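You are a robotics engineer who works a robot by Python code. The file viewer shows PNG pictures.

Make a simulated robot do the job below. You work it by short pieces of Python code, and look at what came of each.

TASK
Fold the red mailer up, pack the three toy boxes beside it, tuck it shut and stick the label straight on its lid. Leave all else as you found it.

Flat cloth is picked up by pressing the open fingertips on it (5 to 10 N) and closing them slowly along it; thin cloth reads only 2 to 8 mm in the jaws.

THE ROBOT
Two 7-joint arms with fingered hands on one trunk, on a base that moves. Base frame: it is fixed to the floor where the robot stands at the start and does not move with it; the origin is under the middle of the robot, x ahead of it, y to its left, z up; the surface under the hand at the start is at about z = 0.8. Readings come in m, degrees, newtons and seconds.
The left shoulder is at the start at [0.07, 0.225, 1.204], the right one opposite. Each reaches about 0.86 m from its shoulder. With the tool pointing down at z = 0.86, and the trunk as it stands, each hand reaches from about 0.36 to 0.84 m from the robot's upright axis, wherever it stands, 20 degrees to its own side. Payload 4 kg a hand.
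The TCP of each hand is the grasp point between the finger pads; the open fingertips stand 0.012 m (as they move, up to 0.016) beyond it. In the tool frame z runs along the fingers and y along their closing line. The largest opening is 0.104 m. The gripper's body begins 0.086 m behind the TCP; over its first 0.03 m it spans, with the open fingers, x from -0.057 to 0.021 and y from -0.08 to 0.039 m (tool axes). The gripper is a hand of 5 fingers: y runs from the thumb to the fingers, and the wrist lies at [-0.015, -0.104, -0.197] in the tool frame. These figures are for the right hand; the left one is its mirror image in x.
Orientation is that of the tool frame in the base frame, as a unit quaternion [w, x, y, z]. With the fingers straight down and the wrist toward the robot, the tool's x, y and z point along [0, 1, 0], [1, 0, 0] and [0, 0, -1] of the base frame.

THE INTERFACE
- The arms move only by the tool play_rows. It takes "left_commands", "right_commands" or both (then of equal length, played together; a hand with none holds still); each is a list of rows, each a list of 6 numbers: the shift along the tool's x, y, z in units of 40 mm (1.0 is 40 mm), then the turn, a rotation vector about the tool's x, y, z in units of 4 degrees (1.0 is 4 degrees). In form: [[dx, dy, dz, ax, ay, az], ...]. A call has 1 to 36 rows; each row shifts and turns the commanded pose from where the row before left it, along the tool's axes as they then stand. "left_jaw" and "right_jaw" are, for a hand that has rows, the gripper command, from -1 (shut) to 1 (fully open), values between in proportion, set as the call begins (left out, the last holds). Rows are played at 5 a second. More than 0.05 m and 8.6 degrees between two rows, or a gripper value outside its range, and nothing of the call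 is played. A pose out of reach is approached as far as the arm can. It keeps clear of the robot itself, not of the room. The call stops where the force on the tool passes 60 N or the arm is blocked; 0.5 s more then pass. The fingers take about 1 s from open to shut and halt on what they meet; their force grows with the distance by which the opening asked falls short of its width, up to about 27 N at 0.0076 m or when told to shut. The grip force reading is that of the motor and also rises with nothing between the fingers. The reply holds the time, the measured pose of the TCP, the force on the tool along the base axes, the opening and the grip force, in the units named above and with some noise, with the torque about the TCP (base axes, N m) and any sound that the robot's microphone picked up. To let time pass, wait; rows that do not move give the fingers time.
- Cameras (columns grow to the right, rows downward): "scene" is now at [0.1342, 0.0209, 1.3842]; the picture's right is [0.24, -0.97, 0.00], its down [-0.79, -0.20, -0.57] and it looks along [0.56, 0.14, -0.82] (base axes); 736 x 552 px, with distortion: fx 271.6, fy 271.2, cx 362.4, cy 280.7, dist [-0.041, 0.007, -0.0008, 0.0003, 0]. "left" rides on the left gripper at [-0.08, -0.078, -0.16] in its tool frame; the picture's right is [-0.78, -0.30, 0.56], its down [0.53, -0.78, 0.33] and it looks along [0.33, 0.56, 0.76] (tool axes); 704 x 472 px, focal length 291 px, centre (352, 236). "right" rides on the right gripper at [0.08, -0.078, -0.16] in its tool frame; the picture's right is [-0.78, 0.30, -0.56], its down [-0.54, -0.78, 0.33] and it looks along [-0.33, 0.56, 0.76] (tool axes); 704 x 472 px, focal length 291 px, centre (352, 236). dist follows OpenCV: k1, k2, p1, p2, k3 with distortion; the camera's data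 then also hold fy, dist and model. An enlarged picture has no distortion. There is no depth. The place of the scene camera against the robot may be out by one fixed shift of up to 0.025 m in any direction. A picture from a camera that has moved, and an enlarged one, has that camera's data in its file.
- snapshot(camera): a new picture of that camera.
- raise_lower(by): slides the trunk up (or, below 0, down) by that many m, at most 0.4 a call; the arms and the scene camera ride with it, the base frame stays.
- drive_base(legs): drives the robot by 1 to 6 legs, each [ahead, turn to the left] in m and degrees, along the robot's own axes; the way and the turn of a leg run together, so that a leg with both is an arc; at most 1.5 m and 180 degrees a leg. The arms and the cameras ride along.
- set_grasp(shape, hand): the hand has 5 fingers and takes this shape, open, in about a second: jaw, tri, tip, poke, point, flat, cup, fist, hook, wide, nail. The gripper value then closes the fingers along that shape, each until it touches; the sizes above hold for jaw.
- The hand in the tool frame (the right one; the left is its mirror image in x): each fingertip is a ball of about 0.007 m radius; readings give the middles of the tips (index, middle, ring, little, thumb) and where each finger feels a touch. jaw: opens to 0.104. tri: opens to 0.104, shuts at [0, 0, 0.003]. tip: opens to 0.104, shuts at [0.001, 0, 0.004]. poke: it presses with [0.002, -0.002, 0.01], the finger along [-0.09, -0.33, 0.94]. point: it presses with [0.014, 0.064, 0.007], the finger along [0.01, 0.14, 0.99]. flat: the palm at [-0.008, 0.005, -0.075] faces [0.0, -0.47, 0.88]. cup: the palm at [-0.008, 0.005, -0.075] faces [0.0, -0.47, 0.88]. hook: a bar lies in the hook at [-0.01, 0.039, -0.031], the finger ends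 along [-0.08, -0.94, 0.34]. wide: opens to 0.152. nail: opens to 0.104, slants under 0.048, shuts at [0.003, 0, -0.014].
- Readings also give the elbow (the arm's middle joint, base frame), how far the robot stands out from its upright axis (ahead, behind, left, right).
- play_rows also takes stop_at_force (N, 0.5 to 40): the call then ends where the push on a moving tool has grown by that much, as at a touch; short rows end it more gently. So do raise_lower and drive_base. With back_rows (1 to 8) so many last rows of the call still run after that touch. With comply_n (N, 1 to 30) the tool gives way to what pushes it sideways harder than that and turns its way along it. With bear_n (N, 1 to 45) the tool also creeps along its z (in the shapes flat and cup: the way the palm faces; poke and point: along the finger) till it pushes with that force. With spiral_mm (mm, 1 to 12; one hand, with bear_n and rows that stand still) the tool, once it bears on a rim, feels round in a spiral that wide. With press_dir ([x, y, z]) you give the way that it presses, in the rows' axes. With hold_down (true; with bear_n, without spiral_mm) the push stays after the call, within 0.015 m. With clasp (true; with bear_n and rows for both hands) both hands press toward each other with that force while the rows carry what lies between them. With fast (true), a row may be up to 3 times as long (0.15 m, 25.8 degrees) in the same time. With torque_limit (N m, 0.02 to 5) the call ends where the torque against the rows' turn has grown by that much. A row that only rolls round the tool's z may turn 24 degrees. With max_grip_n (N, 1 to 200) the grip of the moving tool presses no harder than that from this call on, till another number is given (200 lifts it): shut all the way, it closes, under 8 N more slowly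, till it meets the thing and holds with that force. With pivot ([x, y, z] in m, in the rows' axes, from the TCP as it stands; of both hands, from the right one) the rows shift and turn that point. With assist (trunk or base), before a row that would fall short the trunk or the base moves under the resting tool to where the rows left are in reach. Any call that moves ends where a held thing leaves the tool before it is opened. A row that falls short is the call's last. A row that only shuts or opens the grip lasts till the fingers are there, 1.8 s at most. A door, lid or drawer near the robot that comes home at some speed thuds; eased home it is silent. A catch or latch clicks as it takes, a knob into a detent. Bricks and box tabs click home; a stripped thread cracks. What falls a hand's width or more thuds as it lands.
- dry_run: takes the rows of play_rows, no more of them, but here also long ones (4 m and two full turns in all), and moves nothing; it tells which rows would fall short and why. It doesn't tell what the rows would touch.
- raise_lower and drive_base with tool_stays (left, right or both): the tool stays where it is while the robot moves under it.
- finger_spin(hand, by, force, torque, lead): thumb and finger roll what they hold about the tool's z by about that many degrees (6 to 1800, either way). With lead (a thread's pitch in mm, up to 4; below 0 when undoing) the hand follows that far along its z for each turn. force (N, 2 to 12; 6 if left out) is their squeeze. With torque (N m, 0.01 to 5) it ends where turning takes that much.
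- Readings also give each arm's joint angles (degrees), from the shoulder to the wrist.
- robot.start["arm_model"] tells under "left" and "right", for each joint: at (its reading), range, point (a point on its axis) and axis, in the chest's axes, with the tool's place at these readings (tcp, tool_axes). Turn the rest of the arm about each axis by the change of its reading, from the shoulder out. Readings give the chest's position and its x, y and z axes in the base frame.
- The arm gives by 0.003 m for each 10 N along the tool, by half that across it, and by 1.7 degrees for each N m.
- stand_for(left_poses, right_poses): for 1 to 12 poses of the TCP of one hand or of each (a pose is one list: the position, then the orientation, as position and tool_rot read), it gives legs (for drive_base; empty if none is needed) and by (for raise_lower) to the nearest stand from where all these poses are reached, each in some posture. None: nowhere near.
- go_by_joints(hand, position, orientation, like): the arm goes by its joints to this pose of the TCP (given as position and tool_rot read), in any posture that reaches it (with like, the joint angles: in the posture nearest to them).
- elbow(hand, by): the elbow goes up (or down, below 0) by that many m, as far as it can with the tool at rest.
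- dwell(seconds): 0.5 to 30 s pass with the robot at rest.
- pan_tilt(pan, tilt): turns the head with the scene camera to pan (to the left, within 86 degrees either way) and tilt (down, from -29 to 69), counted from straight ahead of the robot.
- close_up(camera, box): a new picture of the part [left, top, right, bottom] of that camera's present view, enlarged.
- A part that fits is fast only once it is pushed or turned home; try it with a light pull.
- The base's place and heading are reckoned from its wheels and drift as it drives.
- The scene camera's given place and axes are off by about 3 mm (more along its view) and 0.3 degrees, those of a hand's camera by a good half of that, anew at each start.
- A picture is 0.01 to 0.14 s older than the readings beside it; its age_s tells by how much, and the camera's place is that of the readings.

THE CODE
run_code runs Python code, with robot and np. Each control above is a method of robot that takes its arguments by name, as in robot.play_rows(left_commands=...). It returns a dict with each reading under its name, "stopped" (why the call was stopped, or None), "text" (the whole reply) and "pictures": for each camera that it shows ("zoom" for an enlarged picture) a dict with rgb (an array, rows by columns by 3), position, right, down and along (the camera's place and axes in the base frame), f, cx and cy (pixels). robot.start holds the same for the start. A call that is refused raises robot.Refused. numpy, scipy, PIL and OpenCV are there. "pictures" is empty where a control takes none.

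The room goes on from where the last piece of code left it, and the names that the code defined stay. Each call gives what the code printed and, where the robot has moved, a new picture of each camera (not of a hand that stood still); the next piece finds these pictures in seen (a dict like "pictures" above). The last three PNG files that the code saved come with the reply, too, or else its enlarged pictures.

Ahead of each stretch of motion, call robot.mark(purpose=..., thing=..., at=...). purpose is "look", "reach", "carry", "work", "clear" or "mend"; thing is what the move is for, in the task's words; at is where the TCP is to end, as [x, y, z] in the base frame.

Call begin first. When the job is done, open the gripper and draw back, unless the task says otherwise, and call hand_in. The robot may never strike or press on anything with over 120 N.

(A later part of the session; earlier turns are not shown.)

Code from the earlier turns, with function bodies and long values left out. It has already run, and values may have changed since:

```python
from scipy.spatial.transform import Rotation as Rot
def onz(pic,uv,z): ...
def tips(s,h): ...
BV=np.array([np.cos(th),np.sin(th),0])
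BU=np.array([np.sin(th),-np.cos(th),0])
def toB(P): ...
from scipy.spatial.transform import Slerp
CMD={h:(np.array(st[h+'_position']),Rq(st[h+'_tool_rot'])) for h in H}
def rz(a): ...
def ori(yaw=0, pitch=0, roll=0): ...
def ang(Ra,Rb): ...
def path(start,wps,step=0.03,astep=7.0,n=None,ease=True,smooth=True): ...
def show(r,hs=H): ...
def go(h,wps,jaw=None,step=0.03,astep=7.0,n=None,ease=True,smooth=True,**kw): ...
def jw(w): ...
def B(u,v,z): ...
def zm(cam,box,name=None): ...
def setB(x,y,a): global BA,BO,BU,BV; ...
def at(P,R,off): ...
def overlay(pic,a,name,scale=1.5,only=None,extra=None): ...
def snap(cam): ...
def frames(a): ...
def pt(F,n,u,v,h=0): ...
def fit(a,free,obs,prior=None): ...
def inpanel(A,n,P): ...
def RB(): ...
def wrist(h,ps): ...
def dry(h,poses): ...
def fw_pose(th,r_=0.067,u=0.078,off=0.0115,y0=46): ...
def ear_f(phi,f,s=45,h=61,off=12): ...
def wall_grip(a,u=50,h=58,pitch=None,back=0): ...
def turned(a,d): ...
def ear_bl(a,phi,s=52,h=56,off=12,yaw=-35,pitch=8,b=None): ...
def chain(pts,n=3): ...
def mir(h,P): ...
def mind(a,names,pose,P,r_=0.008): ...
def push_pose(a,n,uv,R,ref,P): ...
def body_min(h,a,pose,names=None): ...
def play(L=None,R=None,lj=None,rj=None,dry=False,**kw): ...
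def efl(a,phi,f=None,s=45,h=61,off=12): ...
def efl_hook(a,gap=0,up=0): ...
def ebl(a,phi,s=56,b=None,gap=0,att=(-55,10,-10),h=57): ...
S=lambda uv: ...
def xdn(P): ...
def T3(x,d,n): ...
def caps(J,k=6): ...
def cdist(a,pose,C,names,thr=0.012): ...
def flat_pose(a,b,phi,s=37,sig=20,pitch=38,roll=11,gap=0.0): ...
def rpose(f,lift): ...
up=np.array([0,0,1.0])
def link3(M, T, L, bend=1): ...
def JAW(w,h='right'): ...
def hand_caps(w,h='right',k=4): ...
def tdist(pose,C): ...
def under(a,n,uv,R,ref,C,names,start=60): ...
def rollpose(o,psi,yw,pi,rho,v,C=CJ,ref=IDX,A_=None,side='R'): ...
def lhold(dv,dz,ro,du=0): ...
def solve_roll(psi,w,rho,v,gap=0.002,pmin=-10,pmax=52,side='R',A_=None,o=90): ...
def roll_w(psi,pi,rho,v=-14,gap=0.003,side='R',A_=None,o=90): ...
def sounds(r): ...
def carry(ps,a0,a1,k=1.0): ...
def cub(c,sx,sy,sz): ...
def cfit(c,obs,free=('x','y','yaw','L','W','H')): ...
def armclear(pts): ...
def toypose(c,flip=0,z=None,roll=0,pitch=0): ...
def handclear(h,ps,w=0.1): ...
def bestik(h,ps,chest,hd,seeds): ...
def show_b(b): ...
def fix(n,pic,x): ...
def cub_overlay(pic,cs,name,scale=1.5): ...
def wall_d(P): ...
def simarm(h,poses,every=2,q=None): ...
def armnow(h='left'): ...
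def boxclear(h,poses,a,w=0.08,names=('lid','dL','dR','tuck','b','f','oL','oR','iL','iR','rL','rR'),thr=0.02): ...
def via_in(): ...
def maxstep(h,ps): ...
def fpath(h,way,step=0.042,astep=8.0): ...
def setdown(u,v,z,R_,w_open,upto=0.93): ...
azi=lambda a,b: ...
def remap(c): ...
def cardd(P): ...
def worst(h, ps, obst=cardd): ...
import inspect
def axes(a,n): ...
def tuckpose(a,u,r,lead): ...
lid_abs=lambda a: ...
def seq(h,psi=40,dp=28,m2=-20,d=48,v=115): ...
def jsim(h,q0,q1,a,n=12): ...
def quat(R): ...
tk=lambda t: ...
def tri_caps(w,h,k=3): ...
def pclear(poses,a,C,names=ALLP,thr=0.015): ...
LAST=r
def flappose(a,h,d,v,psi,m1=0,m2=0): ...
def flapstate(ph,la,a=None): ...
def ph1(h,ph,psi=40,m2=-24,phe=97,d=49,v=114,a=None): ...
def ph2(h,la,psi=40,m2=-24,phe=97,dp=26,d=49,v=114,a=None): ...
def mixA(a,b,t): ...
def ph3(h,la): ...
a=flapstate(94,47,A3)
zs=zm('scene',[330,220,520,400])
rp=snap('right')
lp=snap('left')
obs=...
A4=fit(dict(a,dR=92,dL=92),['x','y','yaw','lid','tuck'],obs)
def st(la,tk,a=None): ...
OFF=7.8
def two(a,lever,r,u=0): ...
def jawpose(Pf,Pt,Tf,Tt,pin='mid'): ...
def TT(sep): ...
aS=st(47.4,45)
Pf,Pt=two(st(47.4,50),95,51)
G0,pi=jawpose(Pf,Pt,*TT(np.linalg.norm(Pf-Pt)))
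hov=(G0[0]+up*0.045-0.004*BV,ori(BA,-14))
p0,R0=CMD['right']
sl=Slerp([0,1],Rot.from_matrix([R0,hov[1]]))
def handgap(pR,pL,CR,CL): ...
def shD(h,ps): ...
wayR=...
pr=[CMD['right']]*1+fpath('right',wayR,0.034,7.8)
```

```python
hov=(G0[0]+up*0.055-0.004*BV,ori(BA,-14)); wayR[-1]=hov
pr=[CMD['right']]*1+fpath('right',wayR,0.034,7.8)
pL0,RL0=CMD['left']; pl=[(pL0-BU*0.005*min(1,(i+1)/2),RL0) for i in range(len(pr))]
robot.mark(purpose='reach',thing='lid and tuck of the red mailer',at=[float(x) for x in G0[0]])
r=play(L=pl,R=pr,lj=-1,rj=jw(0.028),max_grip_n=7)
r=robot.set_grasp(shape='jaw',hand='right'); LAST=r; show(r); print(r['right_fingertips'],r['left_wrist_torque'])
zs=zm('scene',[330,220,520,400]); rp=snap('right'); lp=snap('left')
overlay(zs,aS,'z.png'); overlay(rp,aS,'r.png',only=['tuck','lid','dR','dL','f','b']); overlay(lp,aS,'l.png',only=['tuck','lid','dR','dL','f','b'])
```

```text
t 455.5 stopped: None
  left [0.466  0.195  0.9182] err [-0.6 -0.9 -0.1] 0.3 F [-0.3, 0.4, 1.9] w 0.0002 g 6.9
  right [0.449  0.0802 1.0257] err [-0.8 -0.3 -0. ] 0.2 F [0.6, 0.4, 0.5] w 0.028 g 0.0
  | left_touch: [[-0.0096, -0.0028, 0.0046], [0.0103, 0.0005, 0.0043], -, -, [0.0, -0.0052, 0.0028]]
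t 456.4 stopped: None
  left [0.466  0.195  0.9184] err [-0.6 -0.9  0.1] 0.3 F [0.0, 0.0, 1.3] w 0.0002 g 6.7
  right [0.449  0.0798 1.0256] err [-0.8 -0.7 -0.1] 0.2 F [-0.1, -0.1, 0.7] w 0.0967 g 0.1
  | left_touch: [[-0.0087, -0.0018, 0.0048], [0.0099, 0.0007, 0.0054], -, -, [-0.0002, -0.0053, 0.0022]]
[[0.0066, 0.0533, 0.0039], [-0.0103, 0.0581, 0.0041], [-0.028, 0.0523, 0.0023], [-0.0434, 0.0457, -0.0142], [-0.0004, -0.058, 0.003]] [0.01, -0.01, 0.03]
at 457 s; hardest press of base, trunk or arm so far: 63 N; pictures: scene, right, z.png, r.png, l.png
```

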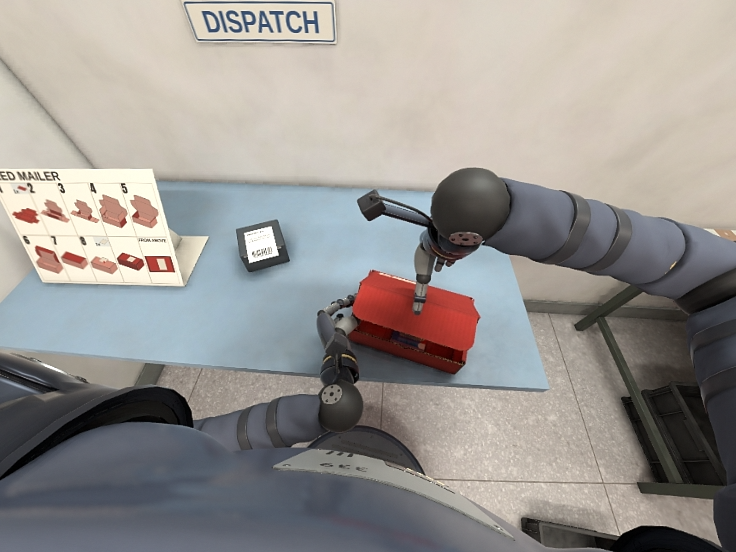

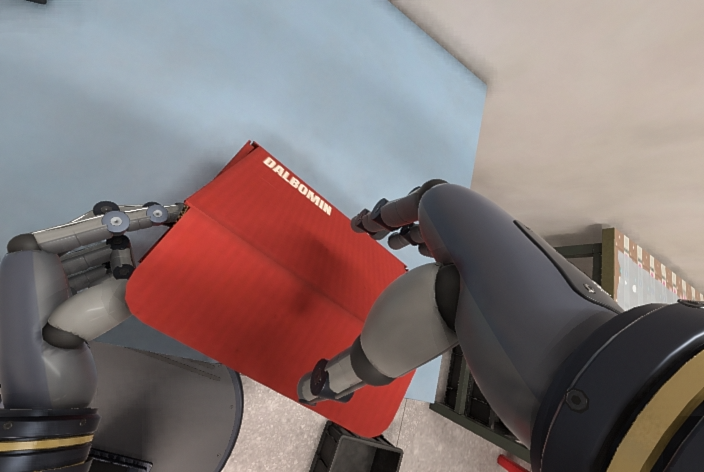

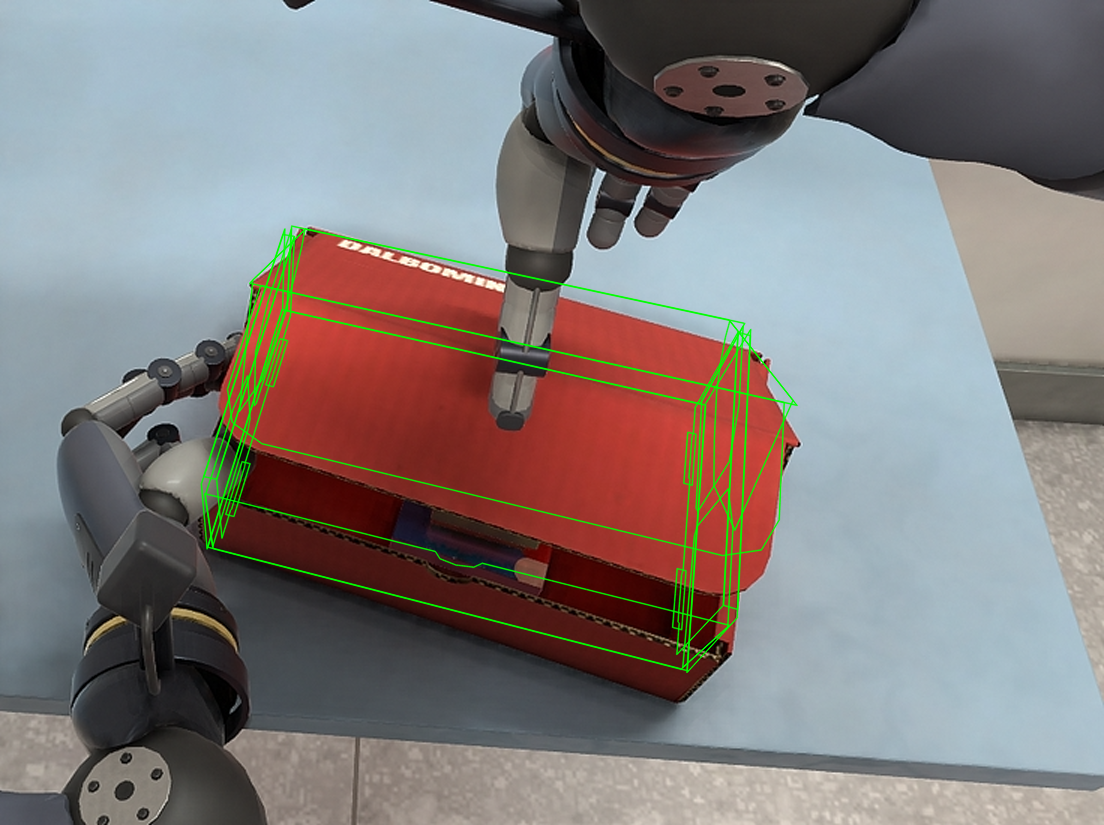

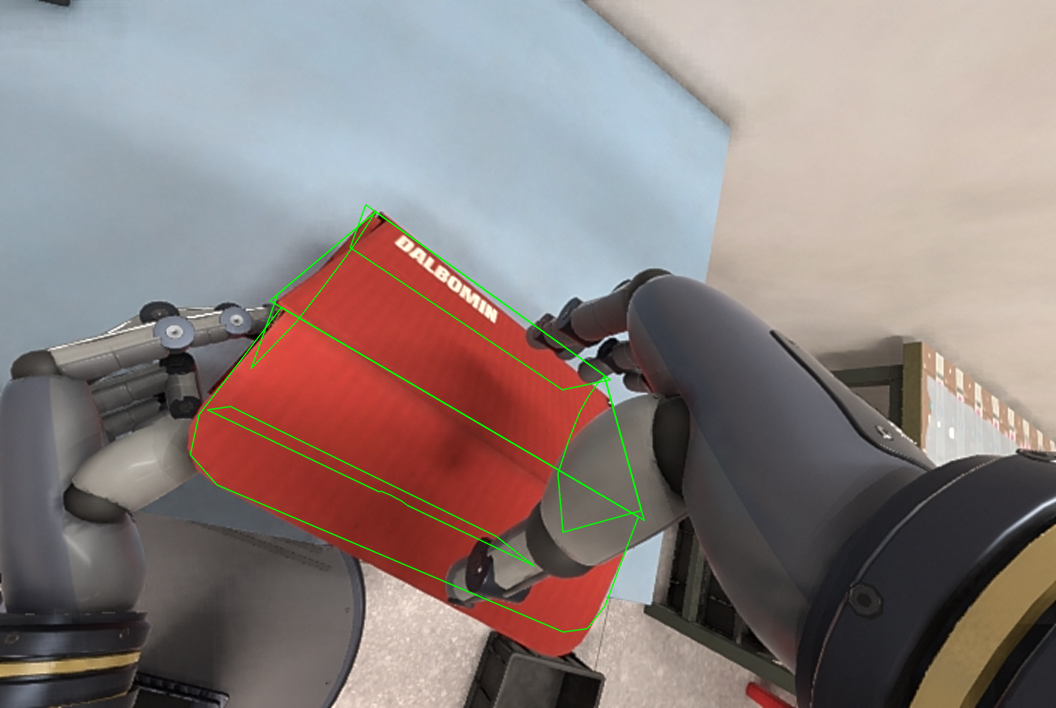

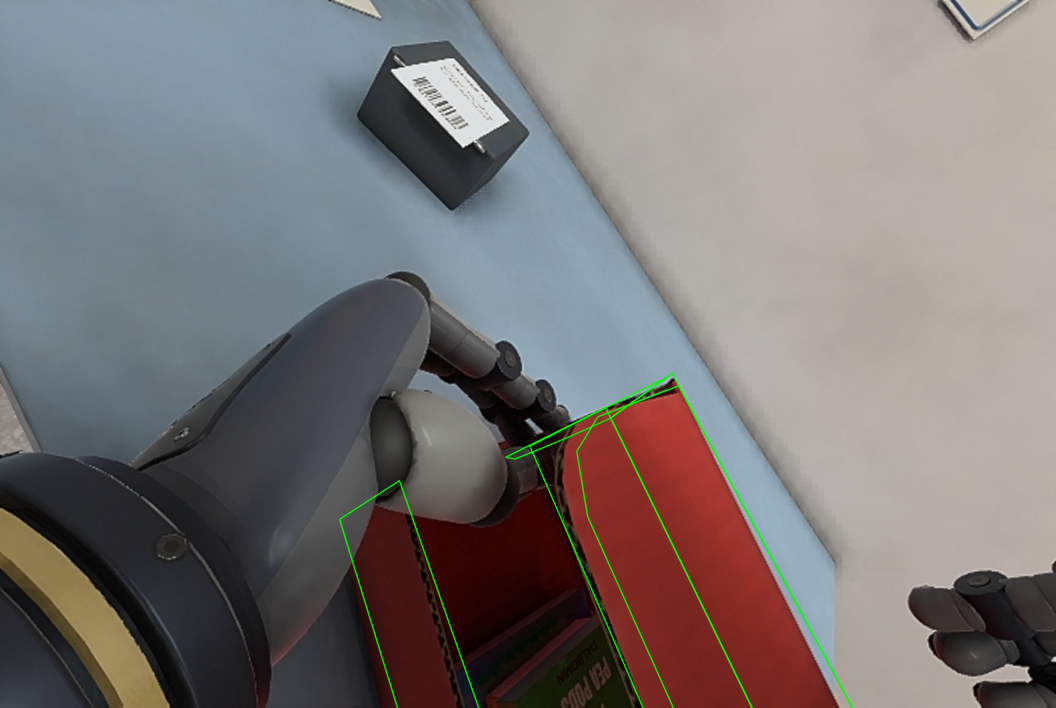

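```python
obs=[(zs,1.5,(679,702),('f',123,-79)),(zs,1.5,(427,566),('f',-11,-157.5)),(zs,1.5,(472,581),('f',11,-157.5)),(zs,1.5,(252,284),('lid',-115,312)),(zs,1.5,(800,446),('lid',115,312)),
(rp,1.5,(277,303),('lid',-115,312)),(lp,1.5,(677,380),('lid',-115,312)),(zs,1.5,(754,588),('tuck',104,378)),(zs,1.5,(225,421),('tuck',-104,378)),(zs,1.5,(321,231),('lid',-115,157.5)),(zs,1.5,(748,352),('lid',115,157.5)),(rp,1.5,(383,217),('lid',-115,157.5)),(rp,1.5,(580,645),('tuck',104,378)),(rp,1.5,(192,456),('tuck',-104,378))]
A5=fit(aS,['x','y','yaw','lid','tuck'],obs); print(lid_abs(A5)); setB(A5['x'],A5['y'],A5['yaw'])
overlay(zs,A5,'z.png'); overlay(rp,A5,'r.png',only=['tuck','lid','dR','dL','f','b'])
e1=onz(zs,S((700,760)),0.8006) if False else None
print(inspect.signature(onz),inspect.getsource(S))
for uv in((360,724),(700,752),(1050,773)): print(onz(zs,S(uv),0.8006))
print([np.round(pt(frames(A5),'base',u,-79),3) for u in(-126,126)])
```

```text
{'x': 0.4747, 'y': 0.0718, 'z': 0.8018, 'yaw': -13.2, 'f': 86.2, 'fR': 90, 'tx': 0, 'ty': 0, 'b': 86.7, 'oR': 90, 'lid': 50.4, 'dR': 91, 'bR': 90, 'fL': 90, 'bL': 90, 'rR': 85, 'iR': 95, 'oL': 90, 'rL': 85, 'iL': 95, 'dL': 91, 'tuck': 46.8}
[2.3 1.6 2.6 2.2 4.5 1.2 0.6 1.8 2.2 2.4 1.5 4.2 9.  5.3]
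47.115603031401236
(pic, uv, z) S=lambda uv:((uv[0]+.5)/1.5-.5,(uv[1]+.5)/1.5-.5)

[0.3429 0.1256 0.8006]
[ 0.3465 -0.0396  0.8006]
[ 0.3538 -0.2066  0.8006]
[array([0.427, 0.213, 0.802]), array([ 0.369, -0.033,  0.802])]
at 457 s; hardest press of base, trunk or arm so far: 63 N; pictures: z.png, r.png
```

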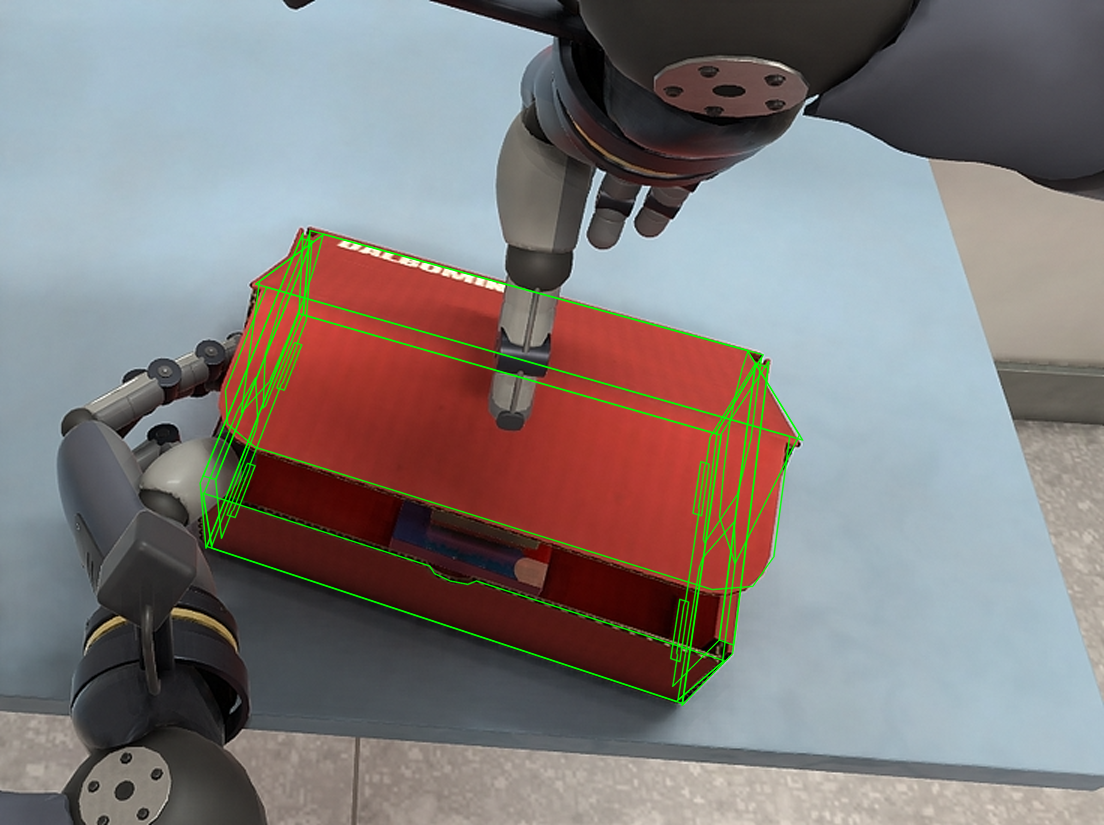

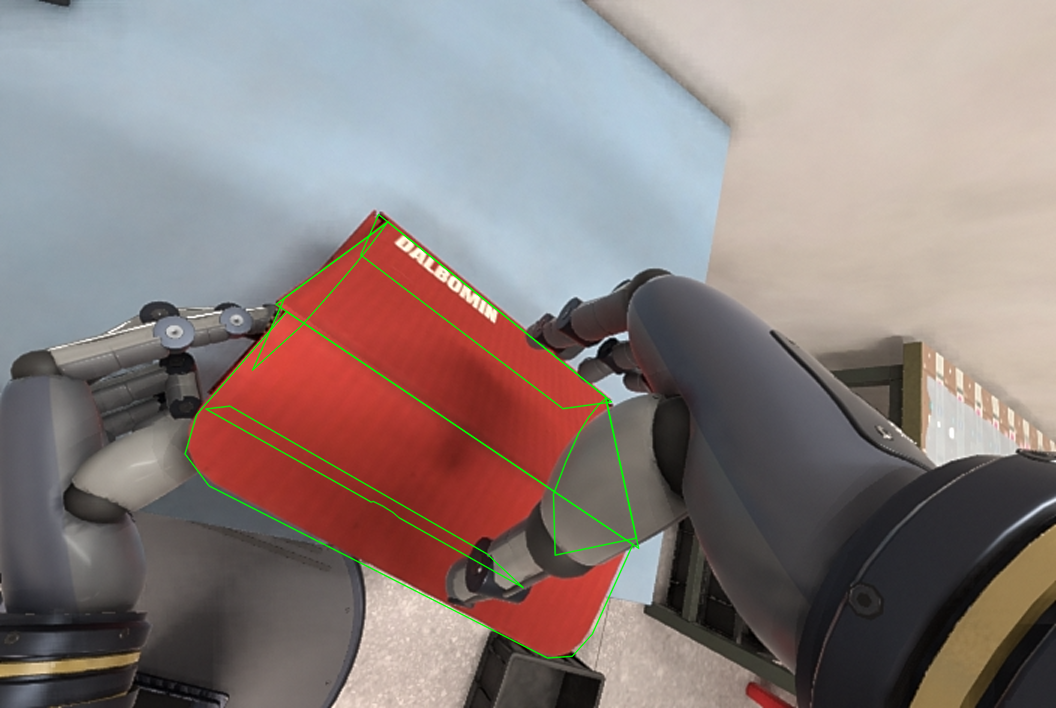

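```python
A5['dR']=A5['dL']=90
def grip_at(la,tk_,a,lever=95,r=51,pin='mid'):
    Pf,Pt=two(st(la,tk_,a),lever,r); sep=np.linalg.norm(Pf-Pt); ps,pi=jawpose(Pf,Pt,*TT(sep),pin=pin); return ps,sep,pi
OFF=8.3
G0,sep,pi=grip_at(47.5,53,A5); print(sep,pi)
robot.mark(purpose='reach',thing='lid and tuck of the red mailer',at=[float(x) for x in G0[0]])
r=go('right',[(G0[0]+up*0.015,G0[1]),G0],jaw=jw(sep-0.015),step=0.016,max_grip_n=200)
print(r['right_fingertips'])
a=st(47.5,53,A5); print([inpanel(a,'lid',t) for t in tips(LAST,'right')[:3]],inpanel(a,'tuck',tips(LAST,'right')[4]))
pL,RL=CMD['left']
wayL=[(pL-0.025*BV-0.002*BU+0.001*up,RL),(pL-0.046*BV-0.022*BU+0.003*up,rz(-4)@RL),(B(-0.19,-0.065,0.935),rz(-16)@RL)]
pl=[CMD['left']]+fpath('left',wayL,0.028,7)
print(pclear(pl[1:],a,tri_caps(0.028,'left'),thr=0.012),[shD('left',p_) for p_ in pl],dry('left',pl))
```

```text
0.10636477056666661 -17.23549122044848
t 458.5 stopped: None
  left [0.4659 0.1949 0.9181] err [-0.7 -1.  -0.2] 0.2 F [0.2, 0.3, 0.6] w 0.0002 g 7.0
  right [0.444  0.0779 0.9689] err [-0.8 -1.  -0.7] 0.2 F [0.2, 1.1, 0.2] w 0.0925 g 0.0
  | left_touch: [[-0.0087, -0.0015, 0.0053], [0.0102, 0.0012, 0.005], -, -, [-0.0004, -0.0045, 0.0006]]
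  | right_touch: [-, -, -, -, [-0.0003, -0.0519, 0.0091]]
[[0.0062, 0.0516, 0.005], [-0.0113, 0.0512, 0.0043], [-0.0279, 0.0541, 0.0005], [-0.0429, 0.0532, -0.0163], [0.0004, -0.0563, 0.0035]]
[array([ -4.9, 253.3,  -5.5]), array([ 12.6, 254. ,  -5.9]), array([ 29.2, 253. , -10.6])] [  0.6 367.2  -7.7]
{'mid/dL': (11.2, 0), 'lit/f': (10.9, 0), 'thb/dL': (10.3, 0)} [0.333, 0.328, 0.317, 0.298, 0.282, 0.272, 0.271] every row is in reach
at 459 s; hardest press of base, trunk or arm so far: 63 N; pictures: scene, right
```

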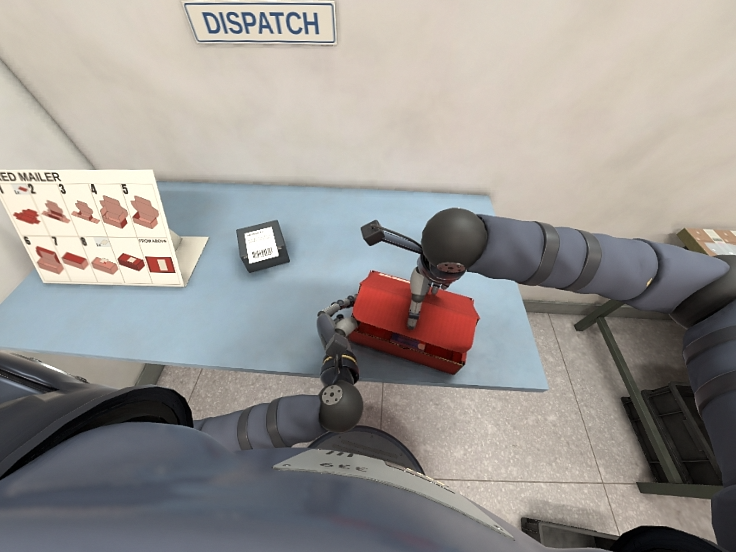

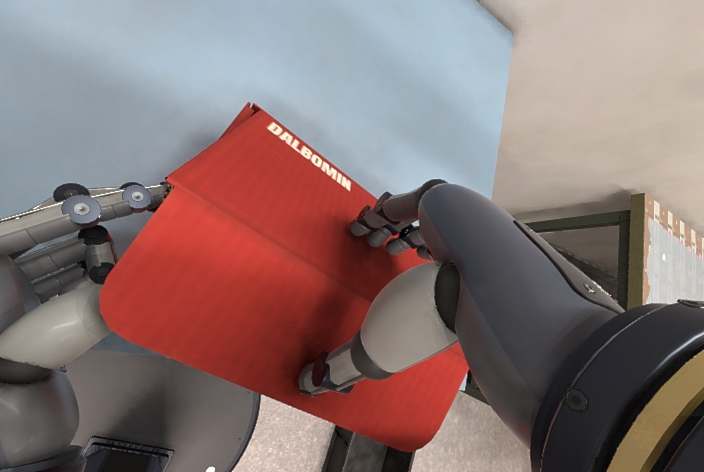

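```python
robot.mark(purpose='clear',thing='left dust flap of the red mailer',at=[float(x) for x in pl[-1][0]])
r=play(L=pl,lj=jw(0.028))
zs=zm('scene',[330,220,520,400]); rp=snap('right'); lp=snap('left')
overlay(zs,a,'z.png',only=['tuck','lid','dR','dL','f','b']); overlay(rp,a,'r.png',only=['tuck','lid','dR','dL','f','b']); overlay(lp,a,'l.png',only=['tuck','lid','dR','dL','f','b'])
```

```text
t 461.4 stopped: None
  left [0.4557 0.2707 0.9353] err [ 0.8 -1.   0.3] 0.4 F [0.1, 0.0, 0.2] w 0.027 g 0.0
  right [0.4445 0.0784 0.9692] err [-0.3 -0.5 -0.4] 0.2 F [-0.9, -0.2, 0.7] w 0.0921 g 0.1
  | right_touch: [-, -, -, -, [0.0002, -0.0497, 0.009]]
at 461 s; hardest press of base, trunk or arm so far: 63 N; pictures: scene, left, z.png, r.png, l.png
```

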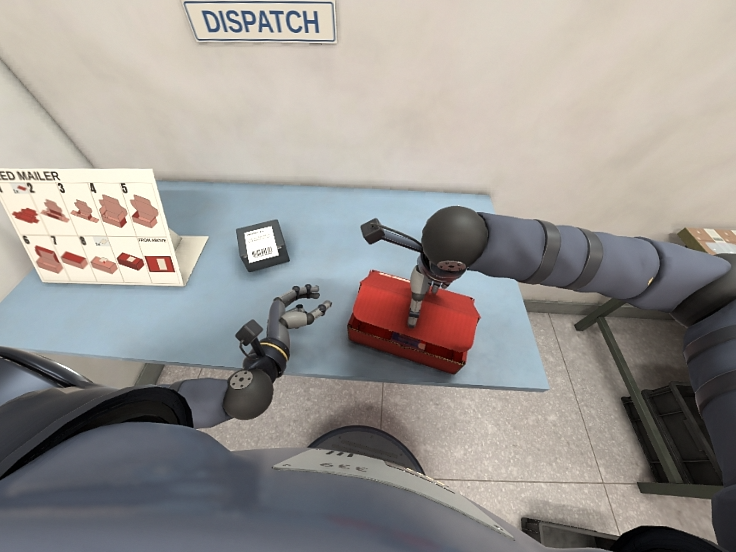

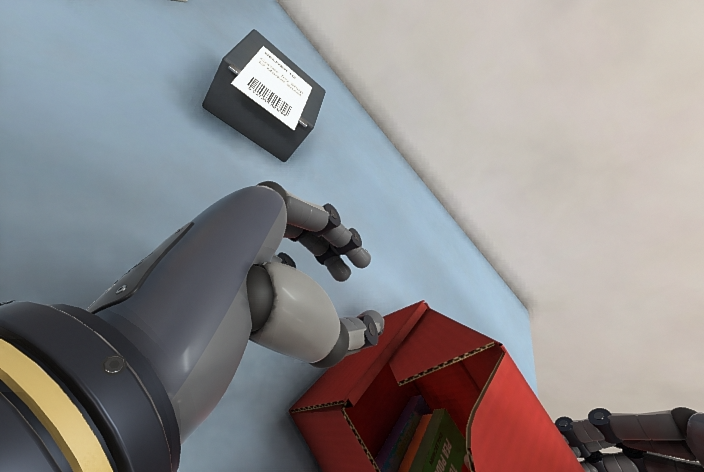

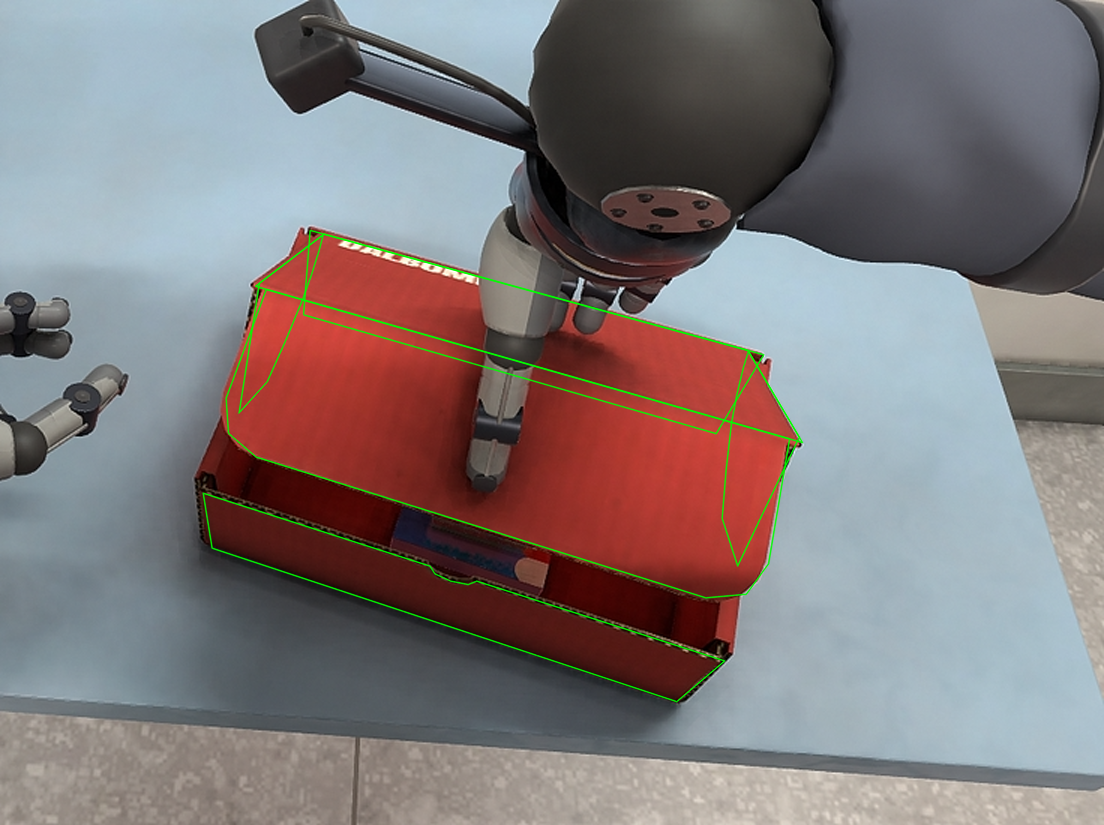

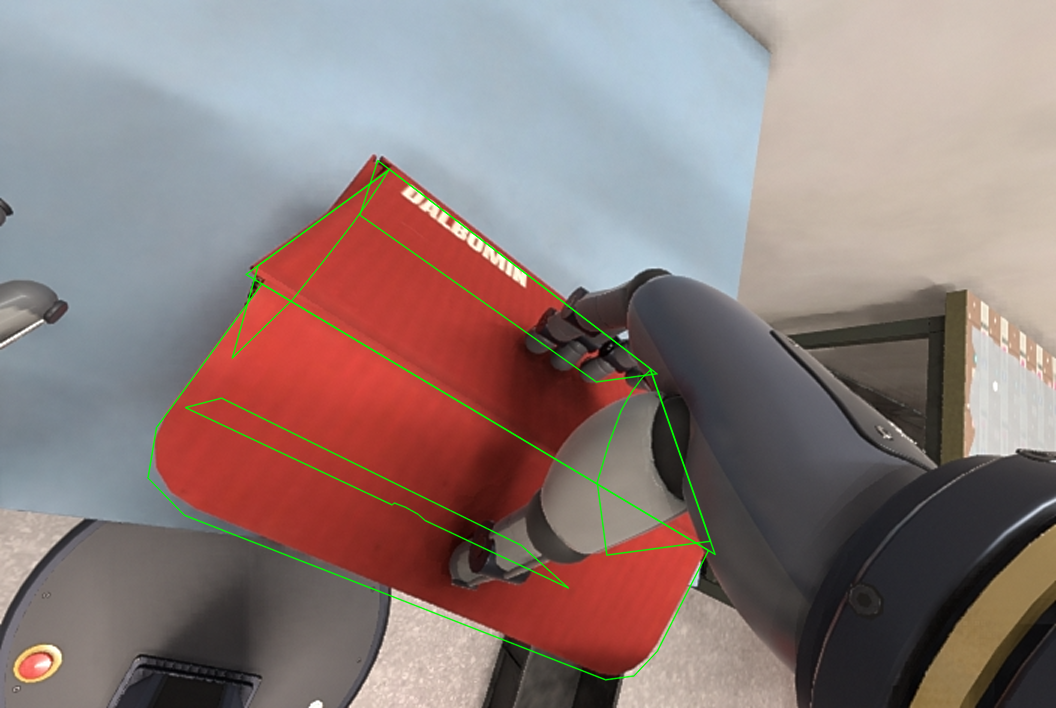

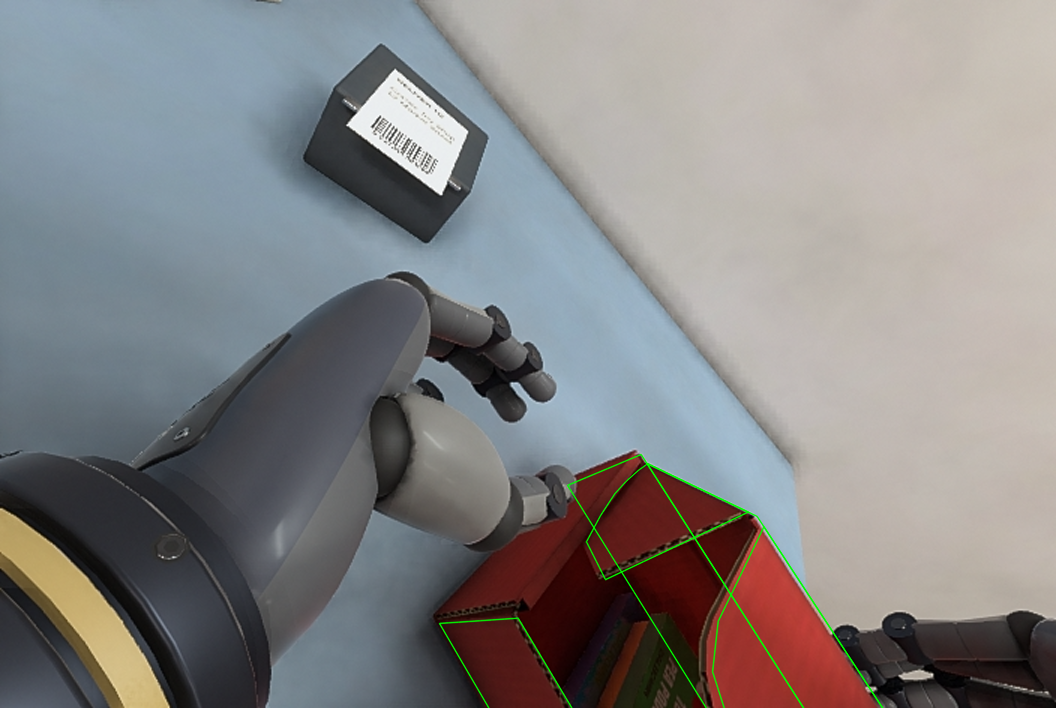

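```python
lp_disp4=zm('left',[180,15,360,175],'disp4.png')
def two(a,lever,r,u=0,of=5.0,ot=7.5):
    F=frames(a); return pt(F,'lid',u,157.5+lever,-of),pt(F,'tuck',u,312+r,-ot)
def TT(sep): return np.array([0,sep/2-0.0015,0.0045]),np.array([0,-sep/2-0.0015,0.003])
robot.mark(purpose='work',thing='tuck the red mailer shut',at=[float(x) for x in grip_at(66,101,A5,96,54)[0][0]])
for (l0,l1,tk_) in((48.5,49.5,68),(51,52.5,84),(54,56,100)):
    g0,sep,pi=grip_at(l0,tk_-3,A5,96,54); g1,sep,pi=grip_at(l1,tk_,A5,96,54)
    ps=[g0,g1]
    if maxstep('right',ps)[1]>8.4: ps=path(CMD['right'],[g1],n=2,ease=False)
    r=play(R=ps,rj=jw(sep-0.0165)); a=st(l1,tk_,A5); T=tips(LAST,'right')
    print(round(sep*1000,1),round(pi,1),np.round(np.linalg.norm(T[4]-T[:2].mean(0))*1000,1),[inpanel(a,'lid',t) for t in T[:2]],inpanel(a,'tuck',T[4]))
zs=zm('scene',[330,220,520,400]); rp=snap('right'); lp=snap('left')
overlay(zs,a,'z.png',only=['tuck','lid','dR','dL','f','b']); overlay(rp,a,'r.png',only=['tuck','lid','dR','dL','f','b']); overlay(lp,a,'l.png',only=['tuck','lid','dR','dL','f','b'])
```

```text
t 462.3 stopped: None
  left [0.4554 0.2707 0.9351] err [ 0.5 -1.   0.1] 0.4 F [0.3, 0.3, -0.1] w 0.027 g 0.1
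  right [0.4403 0.0798 0.9595] err [-1.5  0.2  1.7] 0.2 F [-0.7, 0.6, 2.2] w 0.0783 g 4.7
  | right_touch: [[0.0069, 0.0418, 0.0101], -, -, -, [0.0003, -0.0367, 0.0091]]
100.4 -8.3 86.6 [array([ -6.2, 257.9,  -2.4]), array([ 11.5, 258.1,  -3.9])] [ -0.  358.4  -2.7]
t 463.7 stopped: stopped in row 2 (right hand): the held thing left the tool; the commanded pose is now the measured one
  left [0.4555 0.2708 0.9352] err [ 0.6 -0.9  0.2] 0.4 F [0.5, -0.8, -0.3] w 0.027 g 0.1
  right [0.4412 0.0795 0.9459] err [-0.1 -0.1  0.5] 0.0 F [-0.4, -0.4, 1.6] w 0.0755 g 0.1
  | right_touch: [-, -, -, -, [0.0, -0.0448, 0.0088]]
92.1 2.4 92.6 [array([ -5.3, 254.1,  -5.6]), array([ 11.6, 253.9,  -6.2])] [  0.9 365.7  -8.2]
t 464.7 stopped: None
  left [0.4556 0.2707 0.9351] err [ 0.7 -1.   0.1] 0.4 F [0.4, -0.1, 0.2] w 0.027 g 0.0
  right [0.4422 0.0798 0.9338] err [-0.6  0.5  0.6] 0.3 F [-0.4, -0.1, 0.5] w 0.0639 g 0.0
  | right_touch: [-, -, -, -, [0.0001, -0.0369, 0.01]]
82.0 13.5 79.0 [array([ -5.7, 254.4,  -5.7]), array([ 10.4, 256. ,  -4.7])] [ -0.5 364.4  -6. ]
at 465 s; hardest press of base, trunk or arm so far: 63 N; pictures: scene, right, z.png, r.png, l.png
```

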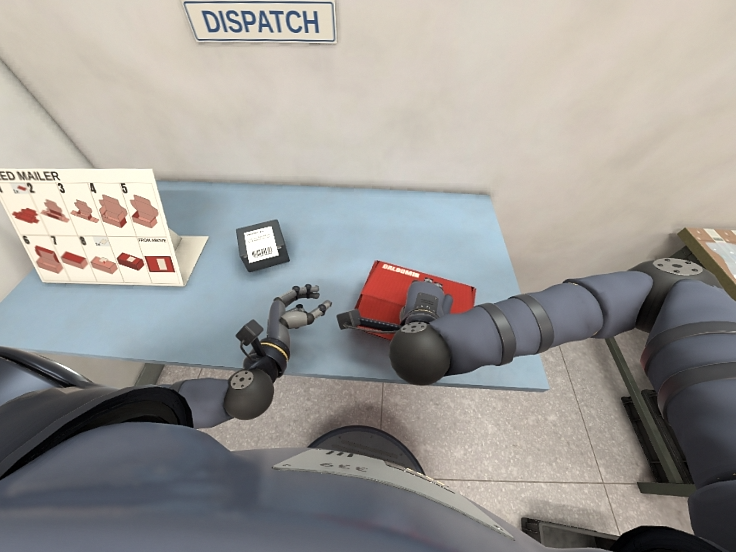

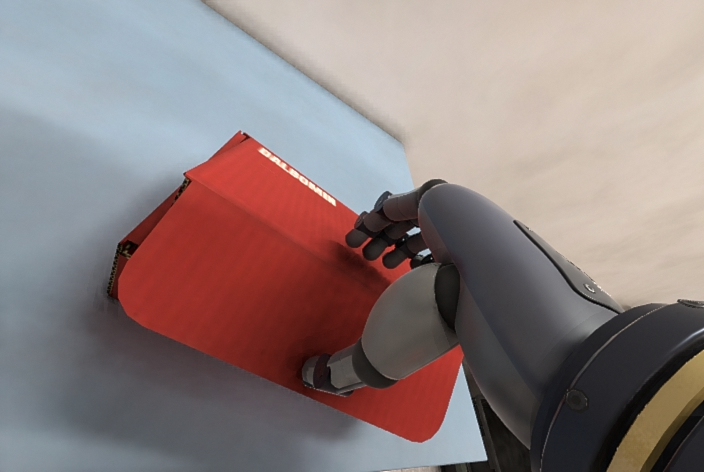

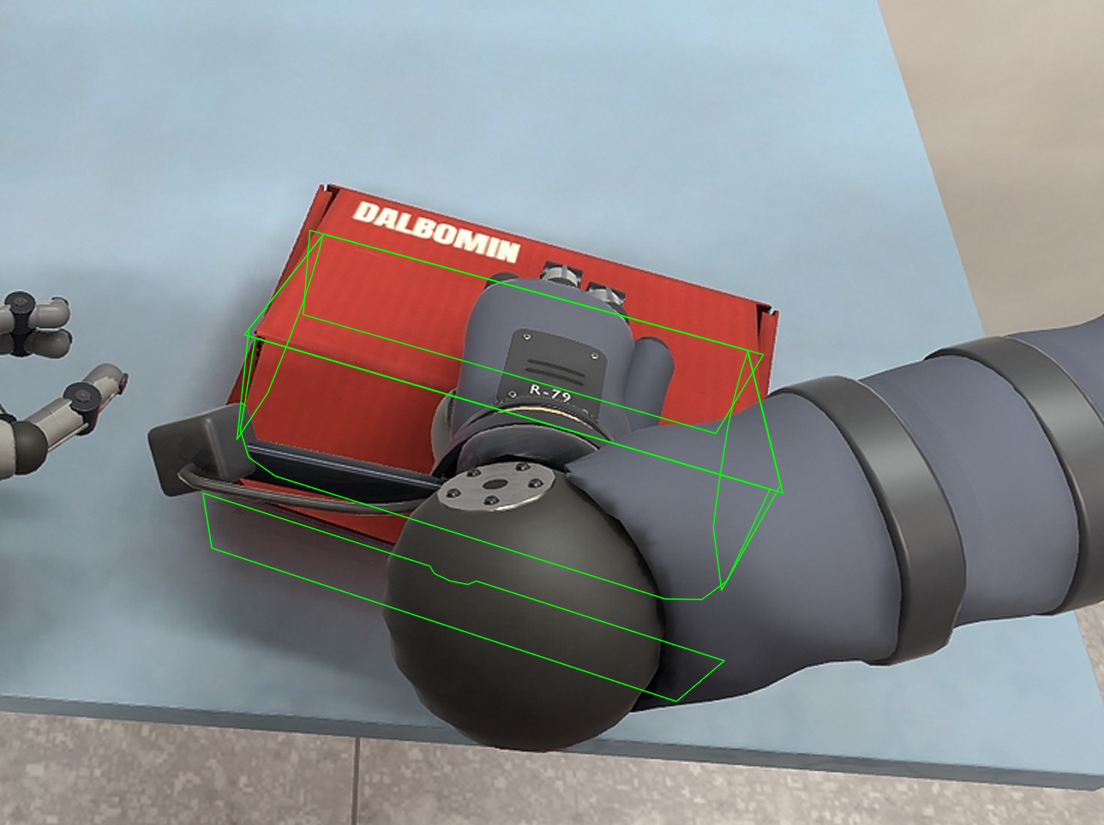

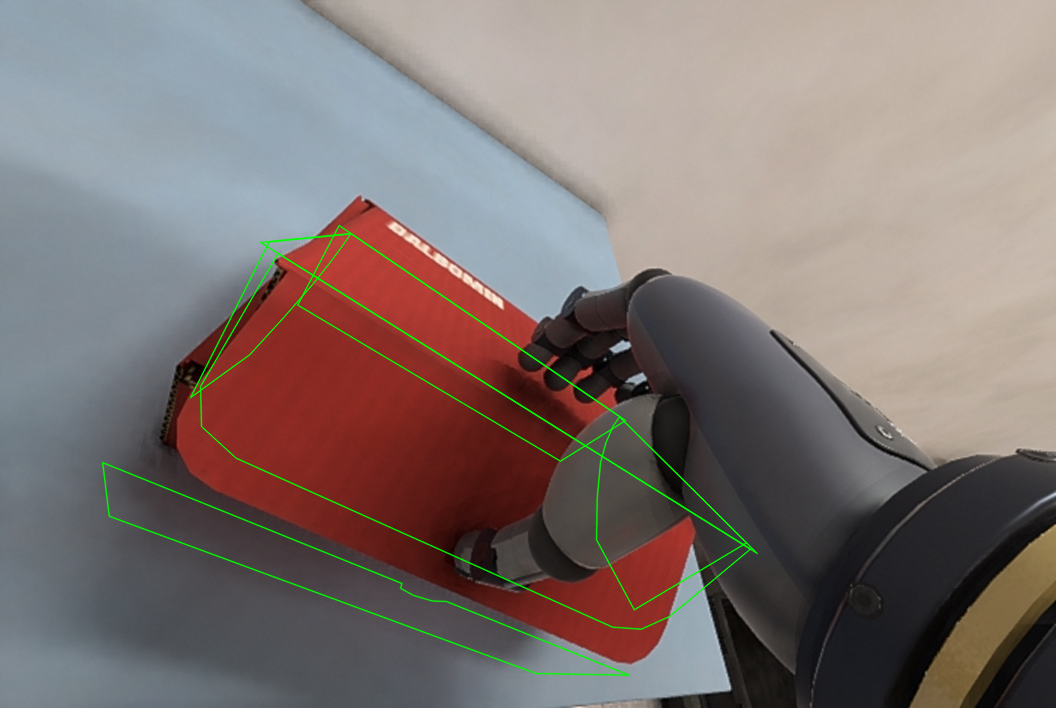

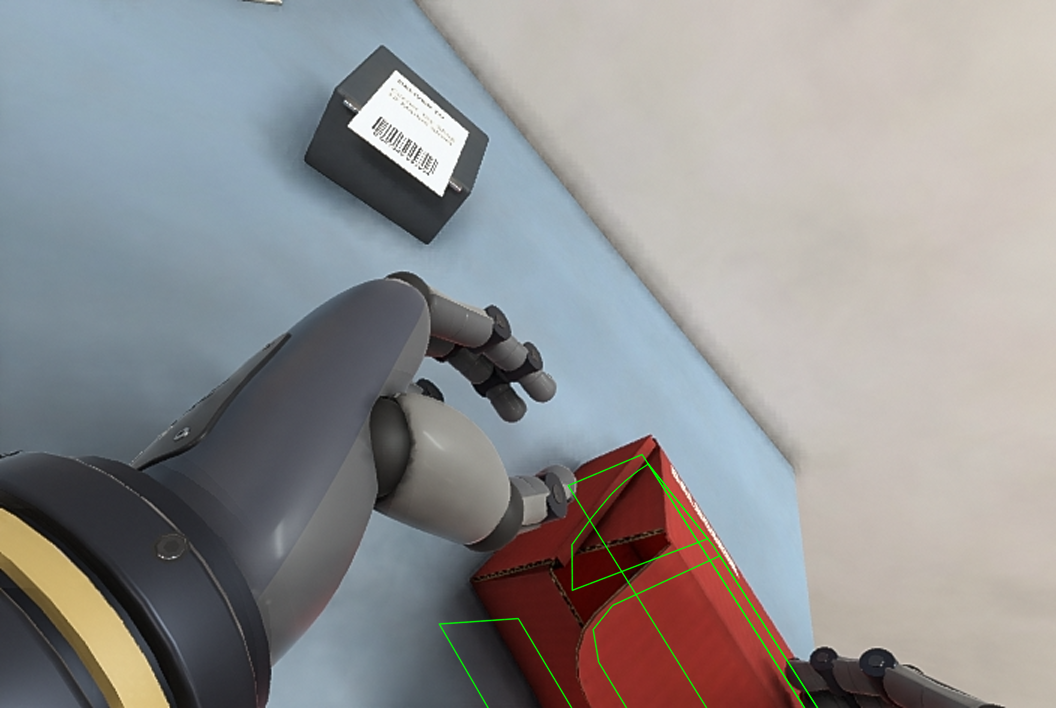

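```python
obs=[(zs,1.5,(338,189),('lid',-115,157.5)),(zs,1.5,(757,303),('lid',115,157.5)),(zs,1.5,(253,333),('lid',-115,312)),
(rp,1.5,(277,261),('lid',-115,312)),(rp,1.5,(376,207),('lid',-115,157.5)),(lp,1.5,(667,541),('lid',-115,312)),(lp,1.5,(657,445),('lid',-115,157.5)),(lp,1.5,(554,566),('f',-123,-157.5)),(lp,1.5,(476,583),('f',-123,-79)),(rp,1.5,(186,470),('tuck',-104,378)),(rp,1.5,(645,660),('tuck',104,378)),(lp,1.5,(582,640),('tuck',-104,378))]
A6=fit(dict(a,x=a['x']+0.026,y=a['y']-0.006,lid=68,tuck=60),['x','y','yaw','lid','tuck'],obs); print(lid_abs(A6))
overlay(zs,A6,'z.png',only=['tuck','lid','dR','dL','f','b']); overlay(rp,A6,'r.png',only=['tuck','lid','dR','dL','f','b']); overlay(lp,A6,'l.png',only=['tuck','lid','dR','dL','f','b'])
setB(A6['x'],A6['y'],A6['yaw']); T=tips(LAST,'right'); print([inpanel(A6,'lid',t) for t in T[:3]],inpanel(A6,'tuck',T[4]),np.round(toB(pt(frames(A6),'tuck',0,384)),4))
```

```text
{'x': 0.5069, 'y': 0.0636, 'z': 0.8018, 'yaw': -13.5, 'f': 86.2, 'fR': 90, 'tx': 0, 'ty': 0, 'b': 86.7, 'oR': 90, 'lid': 70.7, 'dR': 90, 'bR': 90, 'fL': 90, 'bL': 90, 'rR': 85, 'iR': 95, 'oL': 90, 'rL': 85, 'iL': 95, 'dL': 90, 'tuck': 52.6}
[ 3.2  1.5  4.   4.1  2.2  7.1  3.2  2.7  0.5 12.4  2.3  5.9]
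67.40492053941543
[array([ -6.1, 282. , -11.9]), array([ 10. , 283.8, -11.3]), array([ 26.4, 283.8, -14.8])] [ -0.5 360.6  -6.8] [-0.     -0.1215  0.9036]
at 465 s; hardest press of base, trunk or arm so far: 63 N; pictures: z.png, r.png, l.png
```

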